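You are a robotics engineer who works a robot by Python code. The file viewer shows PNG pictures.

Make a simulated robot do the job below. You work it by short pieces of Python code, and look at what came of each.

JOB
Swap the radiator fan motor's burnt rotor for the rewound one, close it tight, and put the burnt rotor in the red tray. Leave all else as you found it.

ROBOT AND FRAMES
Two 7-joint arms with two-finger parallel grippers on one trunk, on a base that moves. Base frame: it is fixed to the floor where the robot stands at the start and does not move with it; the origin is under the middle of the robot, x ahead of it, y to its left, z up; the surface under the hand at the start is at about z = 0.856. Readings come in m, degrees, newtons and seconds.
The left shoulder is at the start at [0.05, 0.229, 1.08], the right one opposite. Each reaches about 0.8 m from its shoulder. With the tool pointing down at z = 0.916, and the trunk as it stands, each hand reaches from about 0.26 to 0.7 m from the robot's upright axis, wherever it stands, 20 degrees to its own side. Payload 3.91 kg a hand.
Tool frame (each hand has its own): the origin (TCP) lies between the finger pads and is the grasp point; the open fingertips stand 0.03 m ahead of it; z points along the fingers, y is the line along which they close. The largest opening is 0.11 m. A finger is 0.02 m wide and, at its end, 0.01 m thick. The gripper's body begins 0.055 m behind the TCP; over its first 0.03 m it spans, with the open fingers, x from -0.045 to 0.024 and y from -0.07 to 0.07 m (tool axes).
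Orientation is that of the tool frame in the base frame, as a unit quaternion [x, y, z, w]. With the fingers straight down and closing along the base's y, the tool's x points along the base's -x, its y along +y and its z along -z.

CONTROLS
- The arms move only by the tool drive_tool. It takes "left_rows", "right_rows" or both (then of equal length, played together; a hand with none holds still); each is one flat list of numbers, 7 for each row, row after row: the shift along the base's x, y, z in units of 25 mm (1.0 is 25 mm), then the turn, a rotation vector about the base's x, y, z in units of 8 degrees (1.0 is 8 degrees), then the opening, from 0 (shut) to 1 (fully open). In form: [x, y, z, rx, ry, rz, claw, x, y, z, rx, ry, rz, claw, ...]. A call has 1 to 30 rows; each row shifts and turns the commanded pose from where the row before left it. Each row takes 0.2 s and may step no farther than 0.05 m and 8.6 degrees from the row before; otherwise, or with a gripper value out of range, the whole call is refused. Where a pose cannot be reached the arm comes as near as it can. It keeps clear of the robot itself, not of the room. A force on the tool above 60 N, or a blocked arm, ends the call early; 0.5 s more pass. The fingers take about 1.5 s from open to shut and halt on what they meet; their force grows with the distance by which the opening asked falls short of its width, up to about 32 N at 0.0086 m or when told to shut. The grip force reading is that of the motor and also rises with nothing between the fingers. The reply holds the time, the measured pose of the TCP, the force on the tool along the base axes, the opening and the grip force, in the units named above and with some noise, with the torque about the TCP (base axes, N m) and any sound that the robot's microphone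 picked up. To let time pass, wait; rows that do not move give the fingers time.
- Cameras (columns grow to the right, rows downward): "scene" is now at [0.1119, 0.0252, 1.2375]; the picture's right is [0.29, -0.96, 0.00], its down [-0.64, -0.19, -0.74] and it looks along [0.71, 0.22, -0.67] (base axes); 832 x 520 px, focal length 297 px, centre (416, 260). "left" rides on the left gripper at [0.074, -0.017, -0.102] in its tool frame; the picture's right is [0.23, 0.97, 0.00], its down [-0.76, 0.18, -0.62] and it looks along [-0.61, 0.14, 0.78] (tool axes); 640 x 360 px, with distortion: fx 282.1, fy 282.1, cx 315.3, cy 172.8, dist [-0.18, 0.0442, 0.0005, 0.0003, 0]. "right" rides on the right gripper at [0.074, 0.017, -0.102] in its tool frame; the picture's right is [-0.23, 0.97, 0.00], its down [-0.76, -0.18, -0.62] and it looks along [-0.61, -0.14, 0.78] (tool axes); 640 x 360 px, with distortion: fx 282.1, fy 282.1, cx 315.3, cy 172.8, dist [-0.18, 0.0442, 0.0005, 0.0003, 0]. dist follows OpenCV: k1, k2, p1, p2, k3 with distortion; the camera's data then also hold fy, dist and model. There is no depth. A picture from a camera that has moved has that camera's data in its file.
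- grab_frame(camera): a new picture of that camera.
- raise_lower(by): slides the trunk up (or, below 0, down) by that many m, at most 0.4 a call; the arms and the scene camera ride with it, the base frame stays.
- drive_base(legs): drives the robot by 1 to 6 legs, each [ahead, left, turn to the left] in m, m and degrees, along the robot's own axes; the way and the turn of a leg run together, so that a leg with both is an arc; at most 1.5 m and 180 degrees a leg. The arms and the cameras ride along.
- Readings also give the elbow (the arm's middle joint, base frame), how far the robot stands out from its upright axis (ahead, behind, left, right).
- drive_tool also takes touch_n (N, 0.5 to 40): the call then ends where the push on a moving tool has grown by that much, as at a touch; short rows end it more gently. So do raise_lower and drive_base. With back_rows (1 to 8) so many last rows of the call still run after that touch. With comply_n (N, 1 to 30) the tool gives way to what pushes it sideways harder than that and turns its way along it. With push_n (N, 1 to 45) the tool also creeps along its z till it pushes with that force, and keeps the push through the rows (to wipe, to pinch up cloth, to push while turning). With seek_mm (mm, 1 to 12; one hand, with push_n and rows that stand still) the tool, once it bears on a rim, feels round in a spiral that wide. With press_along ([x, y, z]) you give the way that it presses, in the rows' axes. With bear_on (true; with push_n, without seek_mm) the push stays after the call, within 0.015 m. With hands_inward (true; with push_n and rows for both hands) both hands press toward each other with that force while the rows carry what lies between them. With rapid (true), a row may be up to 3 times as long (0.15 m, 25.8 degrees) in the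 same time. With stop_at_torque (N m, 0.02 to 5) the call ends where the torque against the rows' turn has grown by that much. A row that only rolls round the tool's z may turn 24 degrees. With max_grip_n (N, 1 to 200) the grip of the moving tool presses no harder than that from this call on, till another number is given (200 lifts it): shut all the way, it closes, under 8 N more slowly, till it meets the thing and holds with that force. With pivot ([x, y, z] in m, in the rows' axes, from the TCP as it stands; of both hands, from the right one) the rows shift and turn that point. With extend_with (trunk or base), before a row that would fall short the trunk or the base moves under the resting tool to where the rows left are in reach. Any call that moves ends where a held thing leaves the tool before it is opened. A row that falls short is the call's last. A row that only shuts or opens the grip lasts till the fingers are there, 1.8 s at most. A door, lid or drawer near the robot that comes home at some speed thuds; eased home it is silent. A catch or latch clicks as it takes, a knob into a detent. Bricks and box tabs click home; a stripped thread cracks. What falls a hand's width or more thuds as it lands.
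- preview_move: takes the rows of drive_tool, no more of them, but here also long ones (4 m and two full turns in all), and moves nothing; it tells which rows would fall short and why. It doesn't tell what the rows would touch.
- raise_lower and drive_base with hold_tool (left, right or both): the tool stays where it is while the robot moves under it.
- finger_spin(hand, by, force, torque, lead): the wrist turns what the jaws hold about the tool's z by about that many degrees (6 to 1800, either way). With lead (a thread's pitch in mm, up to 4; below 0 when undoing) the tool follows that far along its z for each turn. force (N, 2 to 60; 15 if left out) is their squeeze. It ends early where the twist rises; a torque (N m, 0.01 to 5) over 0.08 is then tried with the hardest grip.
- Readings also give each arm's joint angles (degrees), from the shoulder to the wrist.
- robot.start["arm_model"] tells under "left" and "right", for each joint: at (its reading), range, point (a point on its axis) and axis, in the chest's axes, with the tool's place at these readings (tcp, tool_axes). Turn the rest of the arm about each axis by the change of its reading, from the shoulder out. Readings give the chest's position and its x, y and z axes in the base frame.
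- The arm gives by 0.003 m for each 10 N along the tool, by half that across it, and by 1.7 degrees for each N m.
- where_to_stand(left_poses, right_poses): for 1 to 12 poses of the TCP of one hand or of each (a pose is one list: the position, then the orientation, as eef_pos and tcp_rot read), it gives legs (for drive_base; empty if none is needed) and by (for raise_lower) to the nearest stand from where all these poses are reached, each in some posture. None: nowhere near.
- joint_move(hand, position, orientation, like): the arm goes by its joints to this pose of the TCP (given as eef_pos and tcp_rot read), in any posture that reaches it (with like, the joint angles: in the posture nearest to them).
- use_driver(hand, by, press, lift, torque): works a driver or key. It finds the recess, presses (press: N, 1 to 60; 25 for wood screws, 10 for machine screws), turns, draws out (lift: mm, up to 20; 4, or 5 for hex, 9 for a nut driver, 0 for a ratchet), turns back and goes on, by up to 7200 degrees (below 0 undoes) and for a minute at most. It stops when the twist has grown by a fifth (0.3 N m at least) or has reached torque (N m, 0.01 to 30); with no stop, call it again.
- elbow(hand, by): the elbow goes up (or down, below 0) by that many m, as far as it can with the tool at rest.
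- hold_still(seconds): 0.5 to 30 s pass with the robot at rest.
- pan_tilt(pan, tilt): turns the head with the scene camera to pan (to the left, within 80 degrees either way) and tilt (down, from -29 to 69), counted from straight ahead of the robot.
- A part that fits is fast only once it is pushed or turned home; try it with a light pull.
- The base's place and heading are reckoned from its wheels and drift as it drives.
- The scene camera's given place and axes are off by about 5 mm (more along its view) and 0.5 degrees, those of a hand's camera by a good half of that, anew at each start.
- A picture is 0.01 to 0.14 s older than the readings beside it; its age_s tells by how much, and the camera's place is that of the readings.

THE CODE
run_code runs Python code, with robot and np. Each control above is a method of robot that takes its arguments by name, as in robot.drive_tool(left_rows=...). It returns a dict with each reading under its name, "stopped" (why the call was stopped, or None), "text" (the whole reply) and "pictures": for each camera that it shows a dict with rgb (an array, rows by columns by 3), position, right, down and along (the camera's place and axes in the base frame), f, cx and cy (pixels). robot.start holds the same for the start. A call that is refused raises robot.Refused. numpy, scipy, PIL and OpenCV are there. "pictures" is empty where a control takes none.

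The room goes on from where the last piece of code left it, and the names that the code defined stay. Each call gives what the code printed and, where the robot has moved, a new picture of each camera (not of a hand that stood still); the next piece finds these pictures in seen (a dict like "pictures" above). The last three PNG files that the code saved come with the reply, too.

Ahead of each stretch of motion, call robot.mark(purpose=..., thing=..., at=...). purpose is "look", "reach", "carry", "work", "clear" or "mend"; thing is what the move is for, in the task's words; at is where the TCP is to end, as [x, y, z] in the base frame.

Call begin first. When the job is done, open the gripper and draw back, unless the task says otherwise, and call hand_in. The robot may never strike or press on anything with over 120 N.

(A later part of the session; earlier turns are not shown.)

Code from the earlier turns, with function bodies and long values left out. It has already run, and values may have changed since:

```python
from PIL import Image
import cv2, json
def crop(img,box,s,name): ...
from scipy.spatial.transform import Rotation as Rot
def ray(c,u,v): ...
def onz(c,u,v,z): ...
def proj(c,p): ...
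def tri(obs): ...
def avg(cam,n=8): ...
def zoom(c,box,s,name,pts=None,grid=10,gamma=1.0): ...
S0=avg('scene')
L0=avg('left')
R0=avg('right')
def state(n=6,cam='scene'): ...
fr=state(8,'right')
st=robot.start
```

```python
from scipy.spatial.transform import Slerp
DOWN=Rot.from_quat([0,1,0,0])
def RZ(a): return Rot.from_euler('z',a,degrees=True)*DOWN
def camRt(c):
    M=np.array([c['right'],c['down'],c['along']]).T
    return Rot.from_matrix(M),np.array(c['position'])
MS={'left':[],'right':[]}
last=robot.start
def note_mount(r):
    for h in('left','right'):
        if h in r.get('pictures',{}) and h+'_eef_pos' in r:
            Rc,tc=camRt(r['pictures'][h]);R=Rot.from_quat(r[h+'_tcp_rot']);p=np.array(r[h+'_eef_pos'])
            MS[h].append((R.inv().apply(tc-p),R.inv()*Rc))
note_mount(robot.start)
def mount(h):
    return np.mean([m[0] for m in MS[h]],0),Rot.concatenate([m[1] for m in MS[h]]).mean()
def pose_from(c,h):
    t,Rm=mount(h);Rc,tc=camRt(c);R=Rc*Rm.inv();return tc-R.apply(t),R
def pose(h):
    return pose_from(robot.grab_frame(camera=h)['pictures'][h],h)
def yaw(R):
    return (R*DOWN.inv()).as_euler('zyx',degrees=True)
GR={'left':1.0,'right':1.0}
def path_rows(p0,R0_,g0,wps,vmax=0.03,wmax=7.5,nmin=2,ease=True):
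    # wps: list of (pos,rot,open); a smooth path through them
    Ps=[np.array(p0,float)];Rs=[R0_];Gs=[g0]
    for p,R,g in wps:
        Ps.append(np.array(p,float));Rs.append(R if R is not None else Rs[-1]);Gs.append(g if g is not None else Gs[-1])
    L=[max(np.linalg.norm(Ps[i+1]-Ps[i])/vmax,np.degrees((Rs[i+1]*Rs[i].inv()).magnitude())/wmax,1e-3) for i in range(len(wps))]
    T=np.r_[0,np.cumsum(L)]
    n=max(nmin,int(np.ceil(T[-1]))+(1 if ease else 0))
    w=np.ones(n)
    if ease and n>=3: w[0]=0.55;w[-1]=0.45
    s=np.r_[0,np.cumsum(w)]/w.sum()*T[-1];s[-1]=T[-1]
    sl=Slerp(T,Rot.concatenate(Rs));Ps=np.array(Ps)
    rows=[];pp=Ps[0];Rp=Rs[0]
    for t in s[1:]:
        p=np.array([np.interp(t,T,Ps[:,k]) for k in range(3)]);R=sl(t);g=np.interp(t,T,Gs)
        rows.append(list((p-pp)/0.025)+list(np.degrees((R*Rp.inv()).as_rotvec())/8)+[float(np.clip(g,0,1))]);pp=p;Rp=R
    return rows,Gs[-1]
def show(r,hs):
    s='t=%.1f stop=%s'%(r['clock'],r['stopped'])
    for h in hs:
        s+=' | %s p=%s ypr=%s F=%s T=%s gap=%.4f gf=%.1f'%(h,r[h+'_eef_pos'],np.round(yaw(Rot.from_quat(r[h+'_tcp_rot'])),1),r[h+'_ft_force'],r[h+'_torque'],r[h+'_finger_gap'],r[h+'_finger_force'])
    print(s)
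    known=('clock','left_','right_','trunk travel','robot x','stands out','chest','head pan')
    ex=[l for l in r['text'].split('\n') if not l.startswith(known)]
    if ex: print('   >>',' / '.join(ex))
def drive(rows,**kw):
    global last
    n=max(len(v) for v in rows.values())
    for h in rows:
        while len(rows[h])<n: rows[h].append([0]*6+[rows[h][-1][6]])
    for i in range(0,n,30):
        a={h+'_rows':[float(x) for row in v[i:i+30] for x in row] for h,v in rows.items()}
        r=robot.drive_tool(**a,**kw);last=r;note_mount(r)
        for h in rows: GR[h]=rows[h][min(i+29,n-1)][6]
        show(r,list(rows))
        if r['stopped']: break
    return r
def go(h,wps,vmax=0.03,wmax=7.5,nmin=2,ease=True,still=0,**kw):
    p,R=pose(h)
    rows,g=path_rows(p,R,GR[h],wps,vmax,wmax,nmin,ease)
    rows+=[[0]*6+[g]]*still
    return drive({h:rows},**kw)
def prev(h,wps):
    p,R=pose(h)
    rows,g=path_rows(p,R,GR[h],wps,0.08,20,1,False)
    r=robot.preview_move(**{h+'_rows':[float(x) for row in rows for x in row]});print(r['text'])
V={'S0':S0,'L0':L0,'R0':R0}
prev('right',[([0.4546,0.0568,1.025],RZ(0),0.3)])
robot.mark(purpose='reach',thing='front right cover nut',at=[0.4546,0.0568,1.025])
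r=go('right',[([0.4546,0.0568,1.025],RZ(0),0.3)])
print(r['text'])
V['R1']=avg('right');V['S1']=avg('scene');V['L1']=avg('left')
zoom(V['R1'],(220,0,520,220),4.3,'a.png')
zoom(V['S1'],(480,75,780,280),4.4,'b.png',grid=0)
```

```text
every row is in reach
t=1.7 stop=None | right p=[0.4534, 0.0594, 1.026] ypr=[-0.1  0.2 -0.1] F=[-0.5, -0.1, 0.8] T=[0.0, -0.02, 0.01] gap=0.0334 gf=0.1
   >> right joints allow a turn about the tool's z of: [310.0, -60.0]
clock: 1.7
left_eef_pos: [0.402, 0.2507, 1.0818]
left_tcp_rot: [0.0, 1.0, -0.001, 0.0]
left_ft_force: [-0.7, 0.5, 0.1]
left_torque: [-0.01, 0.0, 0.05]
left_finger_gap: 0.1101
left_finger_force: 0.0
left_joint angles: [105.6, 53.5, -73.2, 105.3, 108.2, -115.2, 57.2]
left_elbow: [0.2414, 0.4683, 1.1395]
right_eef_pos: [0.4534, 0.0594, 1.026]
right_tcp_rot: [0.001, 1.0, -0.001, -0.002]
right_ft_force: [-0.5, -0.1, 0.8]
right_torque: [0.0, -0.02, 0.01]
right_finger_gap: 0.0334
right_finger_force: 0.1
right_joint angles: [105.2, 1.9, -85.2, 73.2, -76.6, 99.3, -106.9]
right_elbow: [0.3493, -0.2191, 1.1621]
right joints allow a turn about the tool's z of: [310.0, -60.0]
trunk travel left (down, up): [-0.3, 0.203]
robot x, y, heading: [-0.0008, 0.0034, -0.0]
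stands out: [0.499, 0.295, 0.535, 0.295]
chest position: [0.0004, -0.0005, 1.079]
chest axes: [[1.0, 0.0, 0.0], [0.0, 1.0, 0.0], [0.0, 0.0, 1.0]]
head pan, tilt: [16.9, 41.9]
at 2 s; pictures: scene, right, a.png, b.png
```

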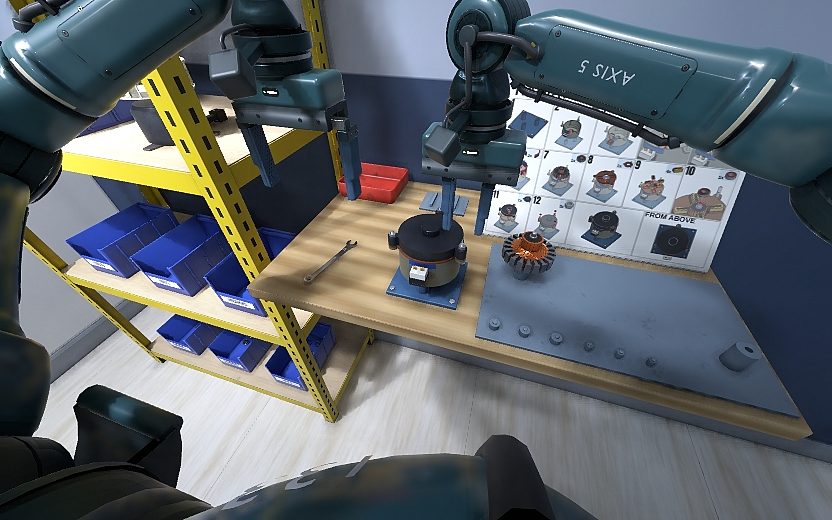

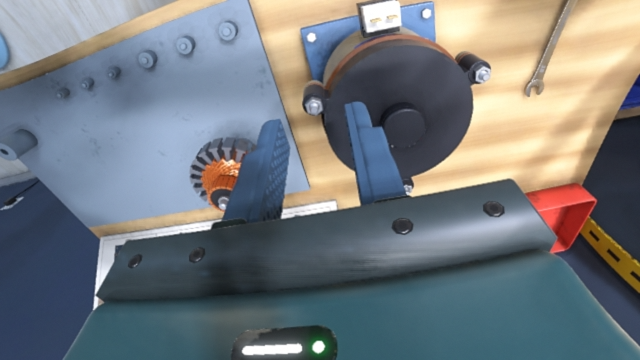

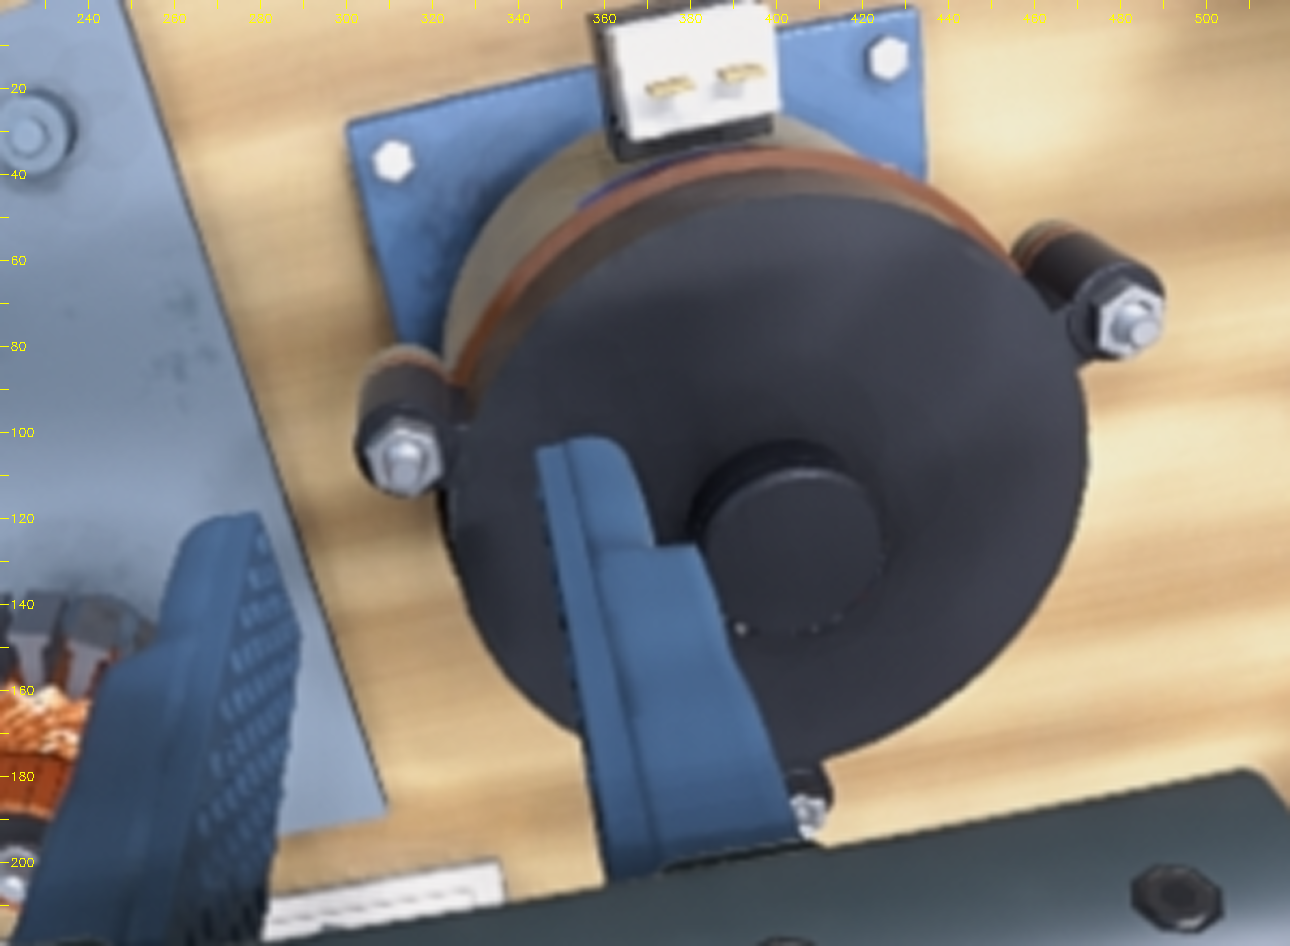

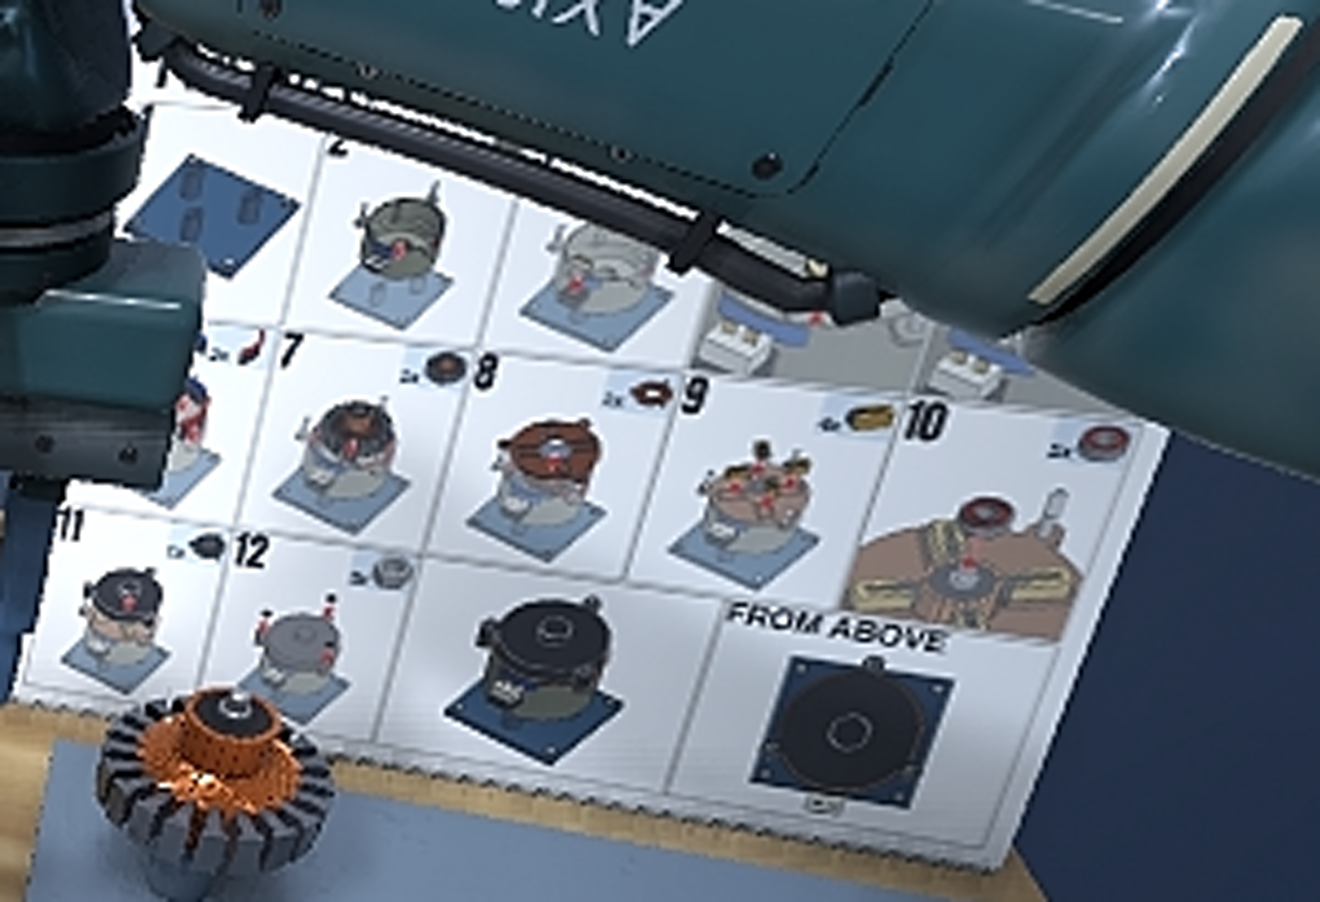

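```python
p,R=pose('right');print(p,yaw(R)); print(MS['right'][0][0],MS['right'][1][0])
def tiles(items,name,half=14,s=11,cols=4,gamma=1.0):
    ims=[]
    for lab,c,u,v in items:
        u0=int(round(u))-half;v0=int(round(v))-half
        img=cv2.copyMakeBorder(c['rgb'],60,60,60,60,cv2.BORDER_CONSTANT)
        a=img[v0+60:v0+60+2*half+1,u0+60:u0+60+2*half+1]
        if gamma!=1: a=(255*(a/255.)**gamma).astype(np.uint8)
        a=cv2.resize(a,None,fx=s,fy=s,interpolation=cv2.INTER_CUBIC).copy()
        X=int((u-u0+.5)*s);Y=int((v-v0+.5)*s)
        for d in(-1,1):
            cv2.line(a,(X+d*3,Y),(X+d*s,Y),(0,255,0),1);cv2.line(a,(X,Y+d*3),(X,Y+d*s),(0,255,0),1)
        cv2.putText(a,'%s %.1f %.1f'%(lab,u,v),(2,12),0,0.42,(255,255,0),1)
        ims.append(a)
    while len(ims)%cols: ims.append(np.zeros_like(ims[0]))
    Image.fromarray(np.vstack([np.hstack(ims[i:i+cols]) for i in range(0,len(ims),cols)])).save(name)
OBS={
'R1':dict(bFR=(311,36.8),bFL=(426,12.8),sR=(313.3,107.8),sL=(484.5,76),peg1=(226,31),cFR=(300.5,28),cFL=(433,1),bdBL=(309.3,187.3),knob=(404,127.5),peg2=(184.5,45),peg3=(146,59),peg4=(113,74),peg5=(86.5,85),peg6=(61,95),rot=(222.5,205.5),shL=(335.8,199.3)),
'R0':dict(bBR=(440,59),sB=(540.3,99.8),rot=(354.7,118.7),cBR=(432,66),bdBL=(401.7,129.7),knob=(563.3,26.3),shL=(424.3,143.7),peg4=(149.5,12.5)),
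'L0':dict(bFL=(236,53.5),bBL=(230.5,126.5),sR=(94.5,92.2),rot=(33.6,138.8),peg1=(84,8.5),cFL=(245.3,46),cFR=(142.7,30.3),cBL=(237,131.3),peg2=(43.5,1.5)),
'S0':dict(bFL=(391.5,287),bFR=(451.3,300.7),bBR=(462.2,262.4),sR=(461.6,244.3),sL=(391.6,231.7),sB=(439.3,208.4),knob=(430.2,226),rot=(533.2,235.2),peg1=(494.5,323),peg2=(525,330),peg3=(557.3,337.3),peg4=(589.7,345),peg5=(621,352.3),peg6=(653.7,360),cFL=(385.8,291.5),cFR=(455.5,307.3),bdBL=(492,243.5),shL=(480.5,233))}
tiles([(k,V['R1'],*uv) for k,uv in OBS['R1'].items()],'a.png',half=12,s=12)
tiles([('R'+k,V['R0'],*uv) for k,uv in OBS['R0'].items()]+[('L'+k,V['L0'],*uv) for k,uv in OBS['L0'].items()],'b.png',half=10,s=12,cols=5)
tiles([(k,V['S0'],*uv) for k,uv in OBS['S0'].items()],'c.png',half=9,s=13,cols=5)
```

```text
[0.4544 0.0571 1.0257] [-0.0907  0.2651 -0.0359]
Traceback (most recent call last):
  File "code6", line 2, in <module>
    p,R=pose('right');print(p,yaw(R)); print(MS['right'][0][0],MS['right'][1][0])
                                                               ~~~~~~~~~~~^^^
IndexError: list index out of range
at 2 s; pictures: none, as the robot has not moved
```

```python
r=robot.hold_still(seconds=0.5);show(r,['right','left'])
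p,R=pose('right');print(p,yaw(R))
def tiles(items,name,half=14,s=11,cols=4,gamma=1.0):
    ims=[]
    for lab,c,u,v in items:
        u0=int(round(u))-half;v0=int(round(v))-half
        img=cv2.copyMakeBorder(c['rgb'],60,60,60,60,cv2.BORDER_CONSTANT)
        a=img[v0+60:v0+60+2*half+1,u0+60:u0+60+2*half+1]
        if gamma!=1: a=(255*(a/255.)**gamma).astype(np.uint8)
        a=cv2.resize(a,None,fx=s,fy=s,interpolation=cv2.INTER_CUBIC).copy()
        X=int((u-u0+.5)*s);Y=int((v-v0+.5)*s)
        for d in(-1,1):
            cv2.line(a,(X+d*3,Y),(X+d*s,Y),(0,255,0),1);cv2.line(a,(X,Y+d*3),(X,Y+d*s),(0,255,0),1)
        cv2.putText(a,'%s %.1f %.1f'%(lab,u,v),(2,12),0,0.42,(255,255,0),1)
        ims.append(a)
    while len(ims)%cols: ims.append(np.zeros_like(ims[0]))
    Image.fromarray(np.vstack([np.hstack(ims[i:i+cols]) for i in range(0,len(ims),cols)])).save(name)
OBS={
'R1':dict(bFR=(311,36.8),bFL=(426,12.8),sR=(313.3,107.8),sL=(484.5,76),peg1=(226,31),cFR=(300.5,28),cFL=(433,1),bdBL=(309.3,187.3),knob=(404,127.5),peg2=(184.5,45),peg3=(146,59),peg4=(113,74),peg5=(86.5,85),peg6=(61,95),rot=(222.5,205.5),shL=(335.8,199.3)),
'R0':dict(bBR=(440,59),sB=(540.3,99.8),rot=(354.7,118.7),cBR=(432,66),bdBL=(401.7,129.7),knob=(563.3,26.3),shL=(424.3,143.7),peg4=(149.5,12.5)),
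'L0':dict(bFL=(236,53.5),bBL=(230.5,126.5),sR=(94.5,92.2),rot=(33.6,138.8),peg1=(84,8.5),cFL=(245.3,46),cFR=(142.7,30.3),cBL=(237,131.3),peg2=(43.5,1.5)),
'S0':dict(bFL=(391.5,287),bFR=(451.3,300.7),bBR=(462.2,262.4),sR=(461.6,244.3),sL=(391.6,231.7),sB=(439.3,208.4),knob=(430.2,226),rot=(533.2,235.2),peg1=(494.5,323),peg2=(525,330),peg3=(557.3,337.3),peg4=(589.7,345),peg5=(621,352.3),peg6=(653.7,360),cFL=(385.8,291.5),cFR=(455.5,307.3),bdBL=(492,243.5),shL=(480.5,233))}
tiles([(k,V['R1'],*uv) for k,uv in OBS['R1'].items()],'a.png',half=12,s=12)
tiles([('R'+k,V['R0'],*uv) for k,uv in OBS['R0'].items()]+[('L'+k,V['L0'],*uv) for k,uv in OBS['L0'].items()],'b.png',half=10,s=12,cols=5)
tiles([(k,V['S0'],*uv) for k,uv in OBS['S0'].items()],'c.png',half=9,s=13,cols=5)
```

```text
t=2.2 stop=None | right p=[0.4534, 0.0594, 1.0261] ypr=[-0.1  0.2  0. ] F=[0.7, -0.4, -0.4] T=[0.02, 0.0, 0.0] gap=0.0334 gf=0.0 | left p=[0.4019, 0.2508, 1.0818] ypr=[ 0.   0.  -0.1] F=[0.2, 0.9, 0.2] T=[-0.03, 0.0, 0.01] gap=0.1101 gf=0.0
[0.4543 0.057  1.0258] [-0.0611  0.2625  0.0311]
at 2 s; pictures: scene, a.png, b.png, c.png
```

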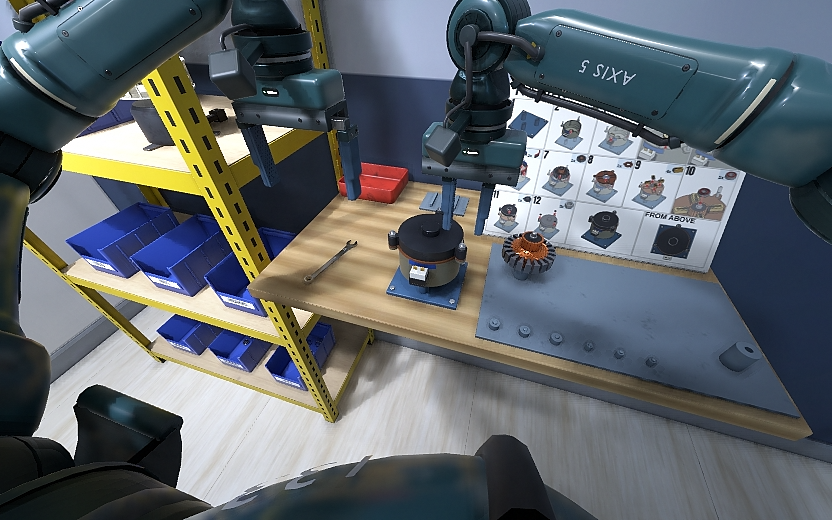

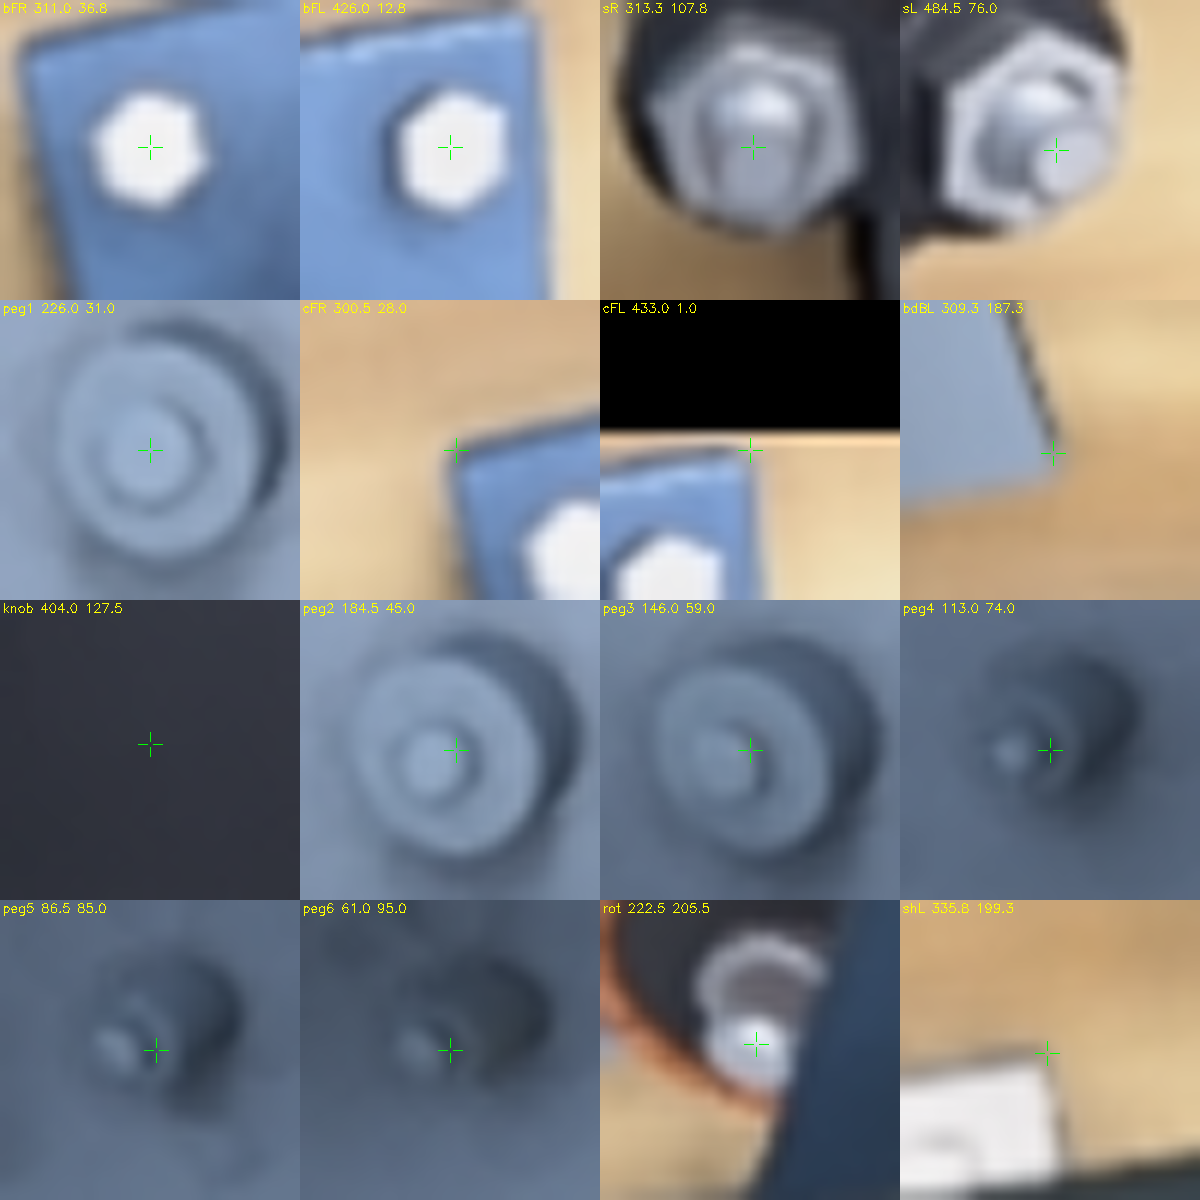

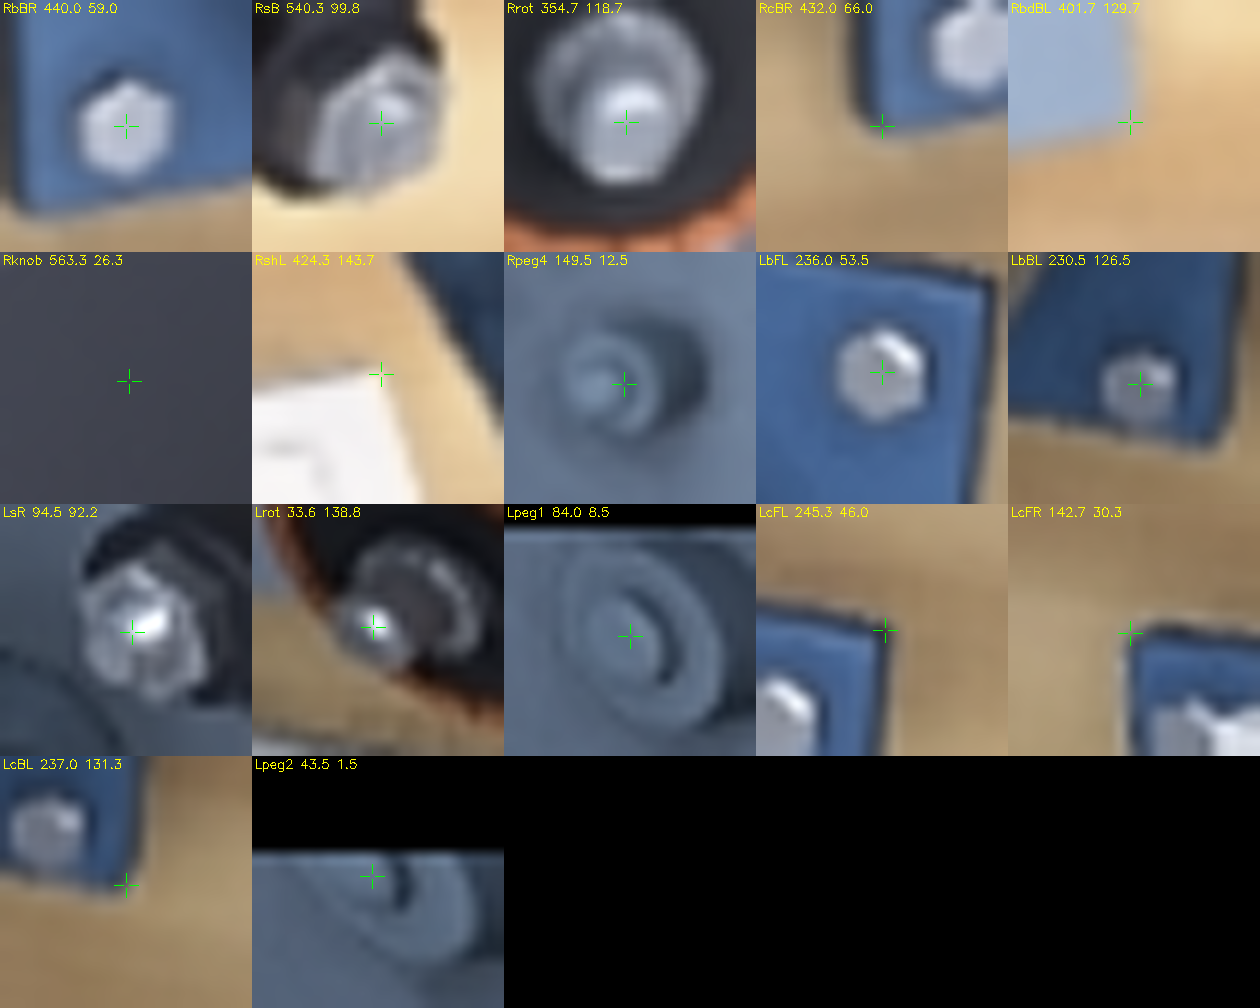

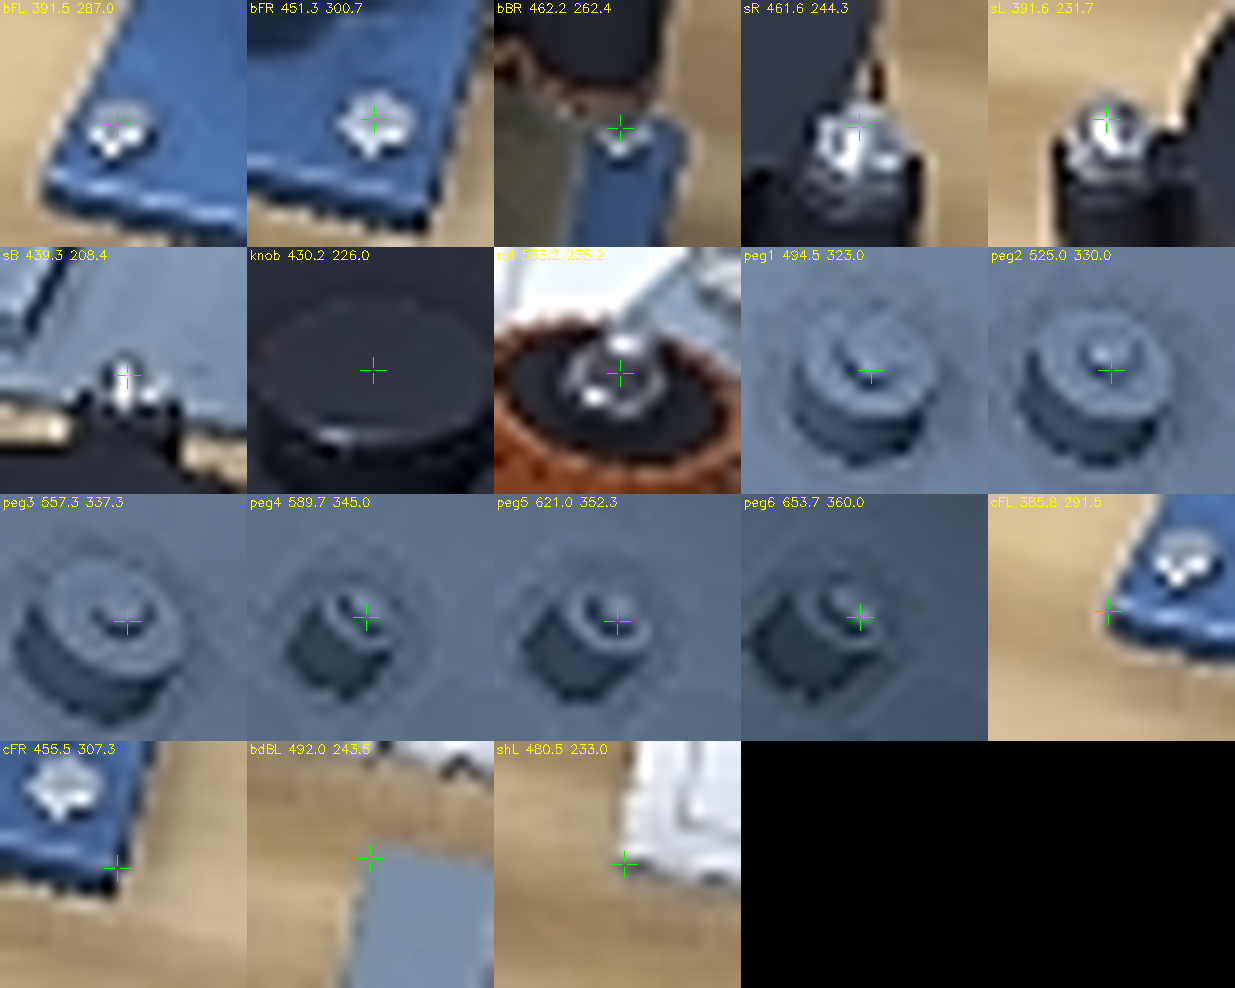

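```python
def fk(h,r):
    m=robot.start['arm_model'][h];q=np.array(r[h+'_joint angles'])-np.array(m['at'])
    p=np.array(m['tcp']);A=np.array(m['tool_axes']).T
    for i in range(6,-1,-1):
        Rr=Rot.from_rotvec(np.radians(q[i])*np.array(m['axis'][i])/np.linalg.norm(m['axis'][i]));o=np.array(m['point'][i])
        p=o+Rr.apply(p-o);A=Rr.as_matrix()@A
    C=np.array(r['chest axes']).T
    return np.array(r['chest position'])+C@p,Rot.from_matrix(C@A)
for rr in (robot.start,r):
    p,R=fk('right',rr);print(p,yaw(R),rr['right_eef_pos'],rr['right_tcp_rot'])
print({k:v for k,v in V['R1'].items() if k!='rgb'})
print({k:v for k,v in V['L1'].items() if k!='rgb'})
print({k:v for k,v in V['S1'].items() if k!='rgb'})
FT={'R0':[(214.7,134),(228.3,159.5),(418.3,90),(419.5,122.5)],'R1':[(279.3,118.5),(289,146.5),(344.2,104),(348,134)],'L0':[(213,88.5),(212.5,121),(422,132),(407,158.5)]}
tiles([(k,V[k],*uv) for k in FT for uv in FT[k]],'a.png',half=14,s=11,gamma=0.7)
```

```text
[ 0.4928 -0.0731  1.0597] [-0.0595  0.0037  0.0014] [0.4931, -0.0733, 1.0603] [0.001, 1.0, 0.0, 0.0]
[0.4538 0.0571 1.0249] [-0.0491  0.2073  0.0457] [0.4534, 0.0594, 1.0261] [0.001, 1.0, 0.0, -0.002]
{'position': array([0.3807, 0.0749, 1.1286]), 'right': array([ 0.228 ,  0.9737, -0.0019]), 'down': array([ 0.7649, -0.1779,  0.619 ]), 'along': array([ 0.6024, -0.1425, -0.7853]), 'f': 282.1, 'cx': 315.3, 'cy': 172.8, 'fy': 282.1, 'dist': array([-0.18  ,  0.0442,  0.0005,  0.0003,  0.    ]), 'model': 'radial', 'age_s': 0.015}
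{'position': array([0.3275, 0.2336, 1.1874]), 'right': array([-0.2263,  0.974 ,  0.0009]), 'down': array([0.7625, 0.1766, 0.6224]), 'along': array([ 0.606 ,  0.1416, -0.7827]), 'f': 282.1, 'cx': 315.3, 'cy': 172.8, 'fy': 282.1, 'dist': array([-0.18  ,  0.0442,  0.0005,  0.0003,  0.    ]), 'model': 'radial', 'age_s': 0.039}
{'position': array([0.1119, 0.0251, 1.2373]), 'right': array([ 0.2911, -0.9567,  0.    ]), 'down': array([-0.6383, -0.1942, -0.7449]), 'along': array([ 0.7126,  0.2168, -0.6672]), 'f': 297.0, 'cx': 416.0, 'cy': 260.0, 'age_s': 0.028}
at 2 s; pictures: a.png
```

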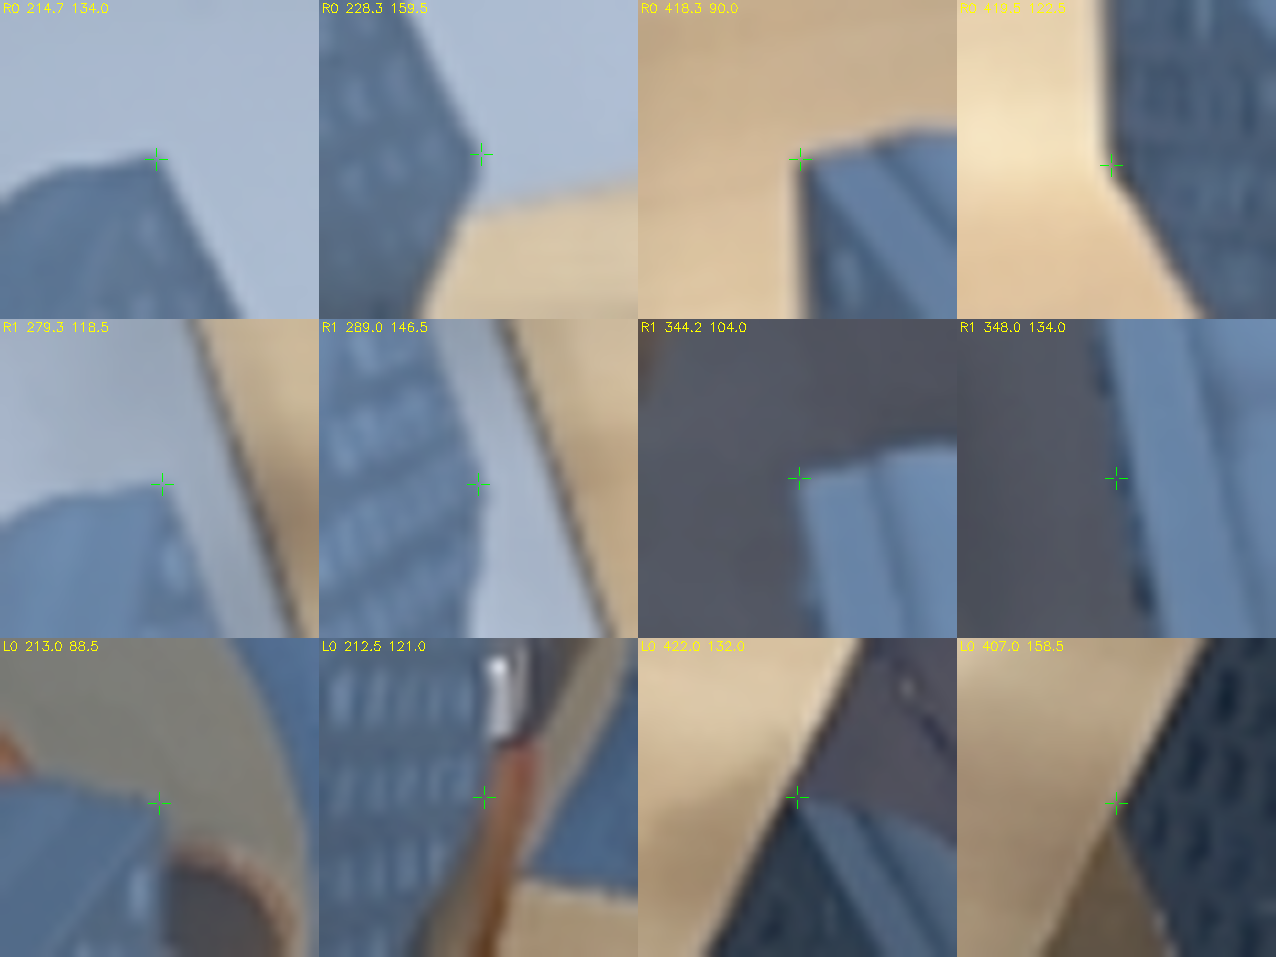

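```python
for k,h in (('R0','right'),('R1','right'),('L0','left')):
    c=V[k];p,R=pose_from(c,h)
    out=[]
    for u,v in FT[k]:
        o,d=ray(c,u,v);o=R.inv().apply(o-p);d=R.inv().apply(d)
        out.append(o+d*(0.03-o[2])/d[2])
    out=np.array(out);print(k,out*1000,'mid',(out[0]+out[2])*500,'gap',(out[2]-out[0])*1000)
```

```text
R0 [[ 10.9672 -54.4023  30.    ]
 [ -7.118  -53.9069  30.    ]
 [ 11.6814  56.3     30.    ]
 [ -7.3699  56.4646  30.    ]] mid [11.3243  0.9488 30.    ] gap [  0.7141 110.7023   0.    ]
R1 [[ 11.3053 -16.4209  30.    ]
 [ -6.788  -16.3499  30.    ]
 [ 11.7349  18.1868  30.    ]
 [ -6.2286  17.1979  30.    ]] mid [11.5201  0.883  30.    ] gap [ 0.4296 34.6077  0.    ]
L0 [[ 11.4707 -56.1567  30.    ]
 [ -7.7815 -55.8843  30.    ]
 [ 11.7863  59.6737  30.    ]
 [ -7.4434  58.7832  30.    ]] mid [11.6285  1.7585 30.    ] gap [  0.3156 115.8304   0.    ]
at 2 s; pictures: none, as the robot has not moved
```

```python
from scipy.optimize import least_squares
MT={'right':np.array([0.074,0.017,-0.102]),'left':np.array([0.074,-0.017,-0.102])}
MR={'right':MS['right'][0][1],'left':MS['left'][0][1]}
print(MR['right'].as_matrix().T,MR['left'].as_matrix().T)
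_a=MR['right'].as_matrix();_b=MR['left'].as_matrix()
def mount(h): return MT[h],MR[h]
OBS={
'R1':dict(bFR=(311,37),bFL=(426.3,13.1),sR=(313.4,109.7),sL=(485.7,77),peg1=(225.8,31.1),cFR=(300.8,29.0),bdBL=(309.6,188.4),knob=(404,127.5),peg2=(182.5,46),peg3=(143.7,60),peg4=(109.9,74),peg5=(83.2,85.2),peg6=(58.3,95.2),rot=(222.0,206.7),shL=(335.2,199.9)),
'R0':dict(bBR=(440.1,59.3),sB=(541.3,100.8),rot=(354.7,120.3),bdBL=(402.2,130.2),knob=(563.3,26.3),shL=(424.3,143.5),peg4=(147,12.5)),
'L0':dict(bFL=(235.6,53.9),bBL=(230.3,126.9),sR=(93.5,93),rot=(33.0,139.6),peg1=(83.7,8.7),cFR=(142.7,30.8)),
'S0':dict(bFL=(391.6,287),bFR=(451.5,300.5),sR=(461.8,243.7),sL=(391.6,231.2),sB=(439.3,207.9),knob=(430.2,226),rot=(533.6,232.6),peg1=(494.4,321.5),peg2=(525.3,328.6),peg3=(557.2,336.2),peg4=(589.6,344.2),peg5=(621,351.6),peg6=(653.4,359.3),cFR=(455.7,307),bdBL=(492.2,242.4),shL=(480.5,232.6))}
FING={'R0':(0.1103,[(214.5,133.7),(228.5,160.3),(418,90),(419.3,123)]),'R1':(0.0334,[(279.2,118.3),(289.3,146.7),(344.0,103.8),None]),'L0':(0.1101,[(213,88.5),(212.5,121),(421.8,132),(406.8,159)])}
CAMOF=lambda k:{'R':'right','L':'left','S':'scene'}[k[0]]
CORR={k:np.zeros(6) for k in('right','left','scene')}
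def fix(c,cam,x=None):
    x=CORR[cam] if x is None else x
    Rc,tc=camRt(c);M=(Rc*Rot.from_rotvec(x[3:])).as_matrix()
    d=dict(c);d['position']=tc+Rc.apply(x[:3]);d['right'],d['down'],d['along']=M.T;return d
ZP={}  # priors: name->(axis,val,sigma)
def BA(verbose=True,sigv=(0.0003,0.0008)):
    global PT
    names=sorted({n for k in OBS for n in OBS[k] if sum(n in OBS[j] for j in OBS)>1})
    views=[k for k in OBS if k[0]!='S']
    P0=[tri([(fix(V[k],CAMOF(k)),*OBS[k][n]) for k in OBS if n in OBS[k]])[0] for n in names]
    cams=['right','left','scene']
    def unpack(x): return {c:x[6*i:6*i+6] for i,c in enumerate(cams)},dict(zip(names,x[18:18+3*len(names)].reshape(-1,3))),dict(zip(views,x[18+3*len(names):].reshape(-1,6)))
    def res(x,rep=False):
        C,Pn,D=unpack(x);out=[]
        for k in OBS:
            c=fix(V[k],CAMOF(k),C[CAMOF(k)]+(D[k] if k in D else 0))
            ns=[n for n in OBS[k] if n in Pn]
            if not ns: continue
            e=np.atleast_2d(proj(c,[Pn[n] for n in ns]))-np.array([OBS[k][n] for n in ns])
            if rep: print(k,{n:tuple(np.round(a,1).tolist()) for n,a in zip(ns,e)})
            out+=list(e.ravel()/0.35)
        for k,(g,uv) in FING.items():
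            h=CAMOF(k);c=fix(V[k],h,C[h]);p,R=pose_from(V[k],h)
            for q,u in zip([(0.0093,-g/2-.0003,0.03),(-0.0093,-g/2-.0003,0.03),(0.0093,g/2+.0003,0.03),(-0.0093,g/2+.0003,0.03)],uv):
                if u is None: continue
                e=proj(c,p+R.apply(q))-u
                if rep: print('  finger',k,np.round(e,1),end='')
                out+=list(e/0.6)
        for cn in cams:
            s=1 if cn=='scene' else 0.6
            out+=list(C[cn]/(s*np.array([.004,.004,.008,.007,.007,.007])))
        for k in D: out+=list(D[k]/np.array([sigv[0]]*3+[sigv[1]]*3))
        for n,(ax,val,sg) in ZP.items():
            if n in Pn: out.append((Pn[n][ax]-val)/sg)
        for grp in SAMEZ:
            g=[Pn[n][2] for n in grp if n in Pn]
            out+=list((np.array(g)-np.mean(g))/0.0001)
        return np.array(out)
    x0=np.r_[np.concatenate([CORR[c] for c in cams]),np.ravel(P0),np.zeros(6*len(views))]
    s=least_squares(res,x0,x_scale=0.001,loss='soft_l1',f_scale=2)
    C,PT,D=unpack(s.x);CORR.update(C)
    cov=np.linalg.inv(s.jac.T@s.jac);sd=np.sqrt(np.diag(cov))
    if verbose:
        res(s.x,True);print('\ncost',s.cost)
        for i,c in enumerate(cams): print(c,C[c][:3]*1000,np.degrees(C[c][3:]),'sd',np.round(sd[6*i:6*i+3]*1000,1))
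        for i,n in enumerate(names): print(n,PT[n],np.round(sd[18+3*i:21+3*i]*1000,1))
SAMEZ=[['sR','sL','sB'],['bFL','bFR','bBR','bBL'],['peg4','peg5','peg6']]
BA()
```

```text
[[-0.2264  0.974   0.0002]
 [-0.7623 -0.1771 -0.6225]
 [-0.6063 -0.1411  0.7826]] [[ 0.2265  0.974  -0.0027]
 [-0.7625  0.1757 -0.6226]
 [-0.606   0.1431  0.7825]]
R1 {'bFR': (0.1, -0.1), 'bFL': (0.2, 0.1), 'sR': (-0.1, -0.4), 'sL': (0.1, -0.1), 'peg1': (-0.1, -0.0), 'cFR': (-0.3, 0.1), 'bdBL': (-0.1, 0.2), 'knob': (0.1, 0.1), 'peg2': (-0.1, 0.1), 'peg3': (-0.1, 0.2), 'peg4': (-0.4, 2.4), 'peg5': (0.3, 0.0), 'peg6': (0.2, 0.1), 'rot': (0.1, -0.6), 'shL': (-0.2, -0.1)}
R0 {'sB': (0.1, 0.2), 'rot': (-0.2, 0.5), 'bdBL': (-0.3, -0.1), 'knob': (-0.0, -0.1), 'shL': (-0.2, 0.0), 'peg4': (64.3, -19.7)}
L0 {'bFL': (0.2, -0.3), 'sR': (0.1, 0.8), 'rot': (-0.3, -0.1), 'peg1': (0.2, -0.0), 'cFR': (0.1, -0.0)}
S0 {'bFL': (0.7, -0.1), 'bFR': (0.2, -0.1), 'sR': (0.1, 0.0), 'sL': (0.6, -0.3), 'sB': (-0.0, 0.8), 'knob': (0.1, 0.1), 'rot': (-0.9, -0.4), 'peg1': (0.1, -0.2), 'peg2': (-0.2, 0.1), 'peg3': (-0.3, 0.2), 'peg4': (2.4, -0.2), 'peg5': (0.1, 0.3), 'peg6': (0.1, 0.3), 'cFR': (-0.5, -0.1), 'bdBL': (-0.8, -0.1), 'shL': (-0.9, -0.3)}
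  finger R0 [-0.1 -0.2]  finger R0 [-0.9 -0.5]  finger R0 [0.4 0.5]  finger R0 [-0.  -0.8]  finger R1 [ 0.7 -0. ]  finger R1 [0.4 0.3]  finger R1 [-0.3  0.9]  finger L0 [ 0.1 -0.1]  finger L0 [-0.4  0. ]  finger L0 [-0.8 -0. ]  finger L0 [ 0.5 -0.1]
cost 532.6001786346083
right [0.4182 1.3442 0.4519] [-0.1985 -0.1052  0.0462] sd [0.5 0.5 0.5]
left [-2.4262  1.772   3.8691] [-0.0925  0.114   0.0731] sd [0.5 0.5 0.5]
scene [  5.2299  -1.3662 -11.3099] [-0.2886 -0.1989 -0.0574] sd [2.1 1.9 2. ]
bFL [0.4354 0.1638 0.8584] [0.7 0.6 1.4]
bFR [0.4359 0.057  0.8584] [0.7 0.6 1.4]
bdBL [0.6171 0.0107 0.856 ] [1.5 0.7 1.7]
cFR [0.4275 0.0489 0.854 ] [0.7 0.6 1.5]
knob [0.4823 0.1104 0.9689] [0.6 0.5 0.9]
peg1 [ 0.41   -0.0163  0.8629] [0.6 0.8 1.5]
peg2 [ 0.4107 -0.0627  0.8619] [0.7 1.  1.6]
peg3 [ 0.4105 -0.1088  0.8619] [0.8 1.3 1.7]
peg4 [ 0.4134 -0.1584  0.8599] [1.3 1.9 1.7]
peg5 [ 0.4117 -0.1969  0.8599] [0.9 1.8 1.7]
peg6 [ 0.4117 -0.2381  0.8599] [1.  2.  1.7]
rot [ 0.5373 -0.0493  0.9524] [0.8 0.5 1. ]
sB [0.5435 0.1105 0.9643] [0.8 0.7 0.8]
sL [0.4586 0.1665 0.9642] [0.6 0.6 0.9]
sR [0.4589 0.0547 0.9643] [0.5 0.4 0.8]
shL [0.6438 0.0392 0.8566] [1.7 0.8 1.8]
at 2 s; pictures: none, as the robot has not moved
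```

```python
OBS['R0']['peg6']=OBS['R0'].pop('peg4')
BA()
c=fix(V['R1'],'right')
hexR=[(313.0,99.6),(320.0,102.3),(322.6,110.0),(315.6,115.2),(308.0,112.5),(304.8,104.2)]
for z in(0.958,0.960,0.962):
    H=np.array([onz(c,u,v,z) for u,v in hexR]);m=H.mean(0)
    print(z,m,np.round(np.linalg.norm(H-m,axis=1)*1000,1),np.round(np.degrees(np.arctan2(*(H-m)[:,[1,0]].T))%60,1))
def circ(cx,cy,z,r,n=36): 
    a=np.linspace(0,2*np.pi,n,endpoint=False);return np.c_[cx+r*np.cos(a),cy+r*np.sin(a),np.full(n,z)]
k=PT['knob'];s=PT['sR']
pts=np.vstack([circ(k[0],k[1],k[2],0.0135),circ(k[0],k[1],0.959,0.051,72),circ(s[0],s[1],0.955,0.007,18)])
zoom(c,(290,20,500,200),6,'a.png',pts=proj(c,pts),gamma=0.6)
cs=fix(V['S0'],'scene')
zoom(cs,(380,200,475,275),13,'b.png',pts=proj(cs,pts),gamma=0.6)
```

```text
R1 {'bFR': (0.1, 0.0), 'bFL': (0.1, 0.0), 'sR': (-0.1, -0.3), 'sL': (-0.1, -0.1), 'peg1': (0.0, 0.0), 'cFR': (-0.2, 0.1), 'bdBL': (0.1, 0.5), 'knob': (0.0, 0.2), 'peg2': (-0.1, 0.1), 'peg3': (-0.1, 0.1), 'peg4': (0.3, -0.2), 'peg5': (-0.1, -0.1), 'peg6': (-0.1, -0.3), 'rot': (0.2, -0.0), 'shL': (-0.1, 0.1)}
R0 {'sB': (0.2, 0.1), 'rot': (0.1, 0.0), 'bdBL': (-0.1, -0.3), 'knob': (-0.0, -0.1), 'shL': (-0.1, -0.1), 'peg6': (-0.1, 0.3)}
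L0 {'bFL': (-0.1, -0.1), 'sR': (0.1, 0.5), 'rot': (-0.0, -0.3), 'peg1': (0.0, -0.0), 'cFR': (-0.0, 0.0)}
S0 {'bFL': (0.1, 0.0), 'bFR': (0.1, 0.1), 'sR': (0.3, 0.1), 'sL': (-0.1, -0.5), 'sB': (0.3, 0.4), 'knob': (-0.1, 0.2), 'rot': (0.6, -0.3), 'peg1': (0.0, -0.0), 'peg2': (-0.2, 0.1), 'peg3': (-0.2, 0.1), 'peg4': (0.4, -0.1), 'peg5': (0.0, -0.2), 'peg6': (-0.2, -0.0), 'cFR': (-0.7, 0.1), 'bdBL': (-0.1, 0.2), 'shL': (-0.3, -0.1)}
  finger R0 [-0.  -0.1]  finger R0 [-0.7 -0.5]  finger R0 [0.1 0.4]  finger R0 [-0.2 -1. ]  finger R1 [0.7 0. ]  finger R1 [0.5 0.3]  finger R1 [-0.3  0.9]  finger L0 [ 0.1 -0.2]  finger L0 [-0.4 -0.1]  finger L0 [-0.5  0.1]  finger L0 [0.7 0.1]
cost 24.34975470514587
right [0.2007 1.2562 0.1826] [-0.2476 -0.0362  0.1326] sd [0.4 0.5 0.5]
left [-2.464   1.8263  4.082 ] [-0.0566  0.1121  0.0248] sd [0.4 0.5 0.5]
scene [ 6.5679 -1.2472 -4.1442] [-0.159  -0.3353 -0.0485] sd [1.8 1.8 1.4]
bFL [0.4348 0.1638 0.8614] [0.7 0.5 1.2]
bFR [0.4352 0.058  0.8614] [0.7 0.5 1.2]
bdBL [0.6177 0.0112 0.8557] [1.5 0.7 1.7]
cFR [0.4268 0.0502 0.8573] [0.7 0.5 1.3]
knob [0.4825 0.1108 0.9687] [0.6 0.4 0.9]
peg1 [ 0.4093 -0.014   0.8667] [0.6 0.6 1.3]
peg2 [ 0.4097 -0.0593  0.8664] [0.7 0.8 1.4]
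peg3 [ 0.4094 -0.1043  0.8667] [0.7 0.9 1.4]
peg4 [ 0.4098 -0.1489  0.8663] [0.8 1.  1.3]
peg5 [ 0.41   -0.1891  0.8663] [0.8 1.1 1.3]
peg6 [ 0.4096 -0.2288  0.8663] [0.8 1.1 1.3]
rot [ 0.5373 -0.049   0.9524] [0.7 0.5 0.9]
sB [0.5433 0.1104 0.9651] [0.8 0.7 0.8]
sL [0.4584 0.1667 0.965 ] [0.6 0.6 0.8]
sR [0.4583 0.0553 0.9651] [0.5 0.4 0.8]
shL [0.6447 0.0397 0.8561] [1.6 0.7 1.7]
0.958 [0.4604 0.0552 0.958 ] [5.6 5.4 6.  5.9 5.5 6.5] [53.3 59.5 58.1 57.1 59.8 55.9]
0.96 [0.4595 0.0555 0.96  ] [5.5 5.3 5.9 5.8 5.4 6.4] [53.3 59.5 58.1 57.1 59.8 55.9]
0.962 [0.4585 0.0557 0.962 ] [5.5 5.2 5.9 5.7 5.4 6.3] [53.3 59.5 58.1 57.1 59.8 55.9]
at 2 s; pictures: a.png, b.png
```

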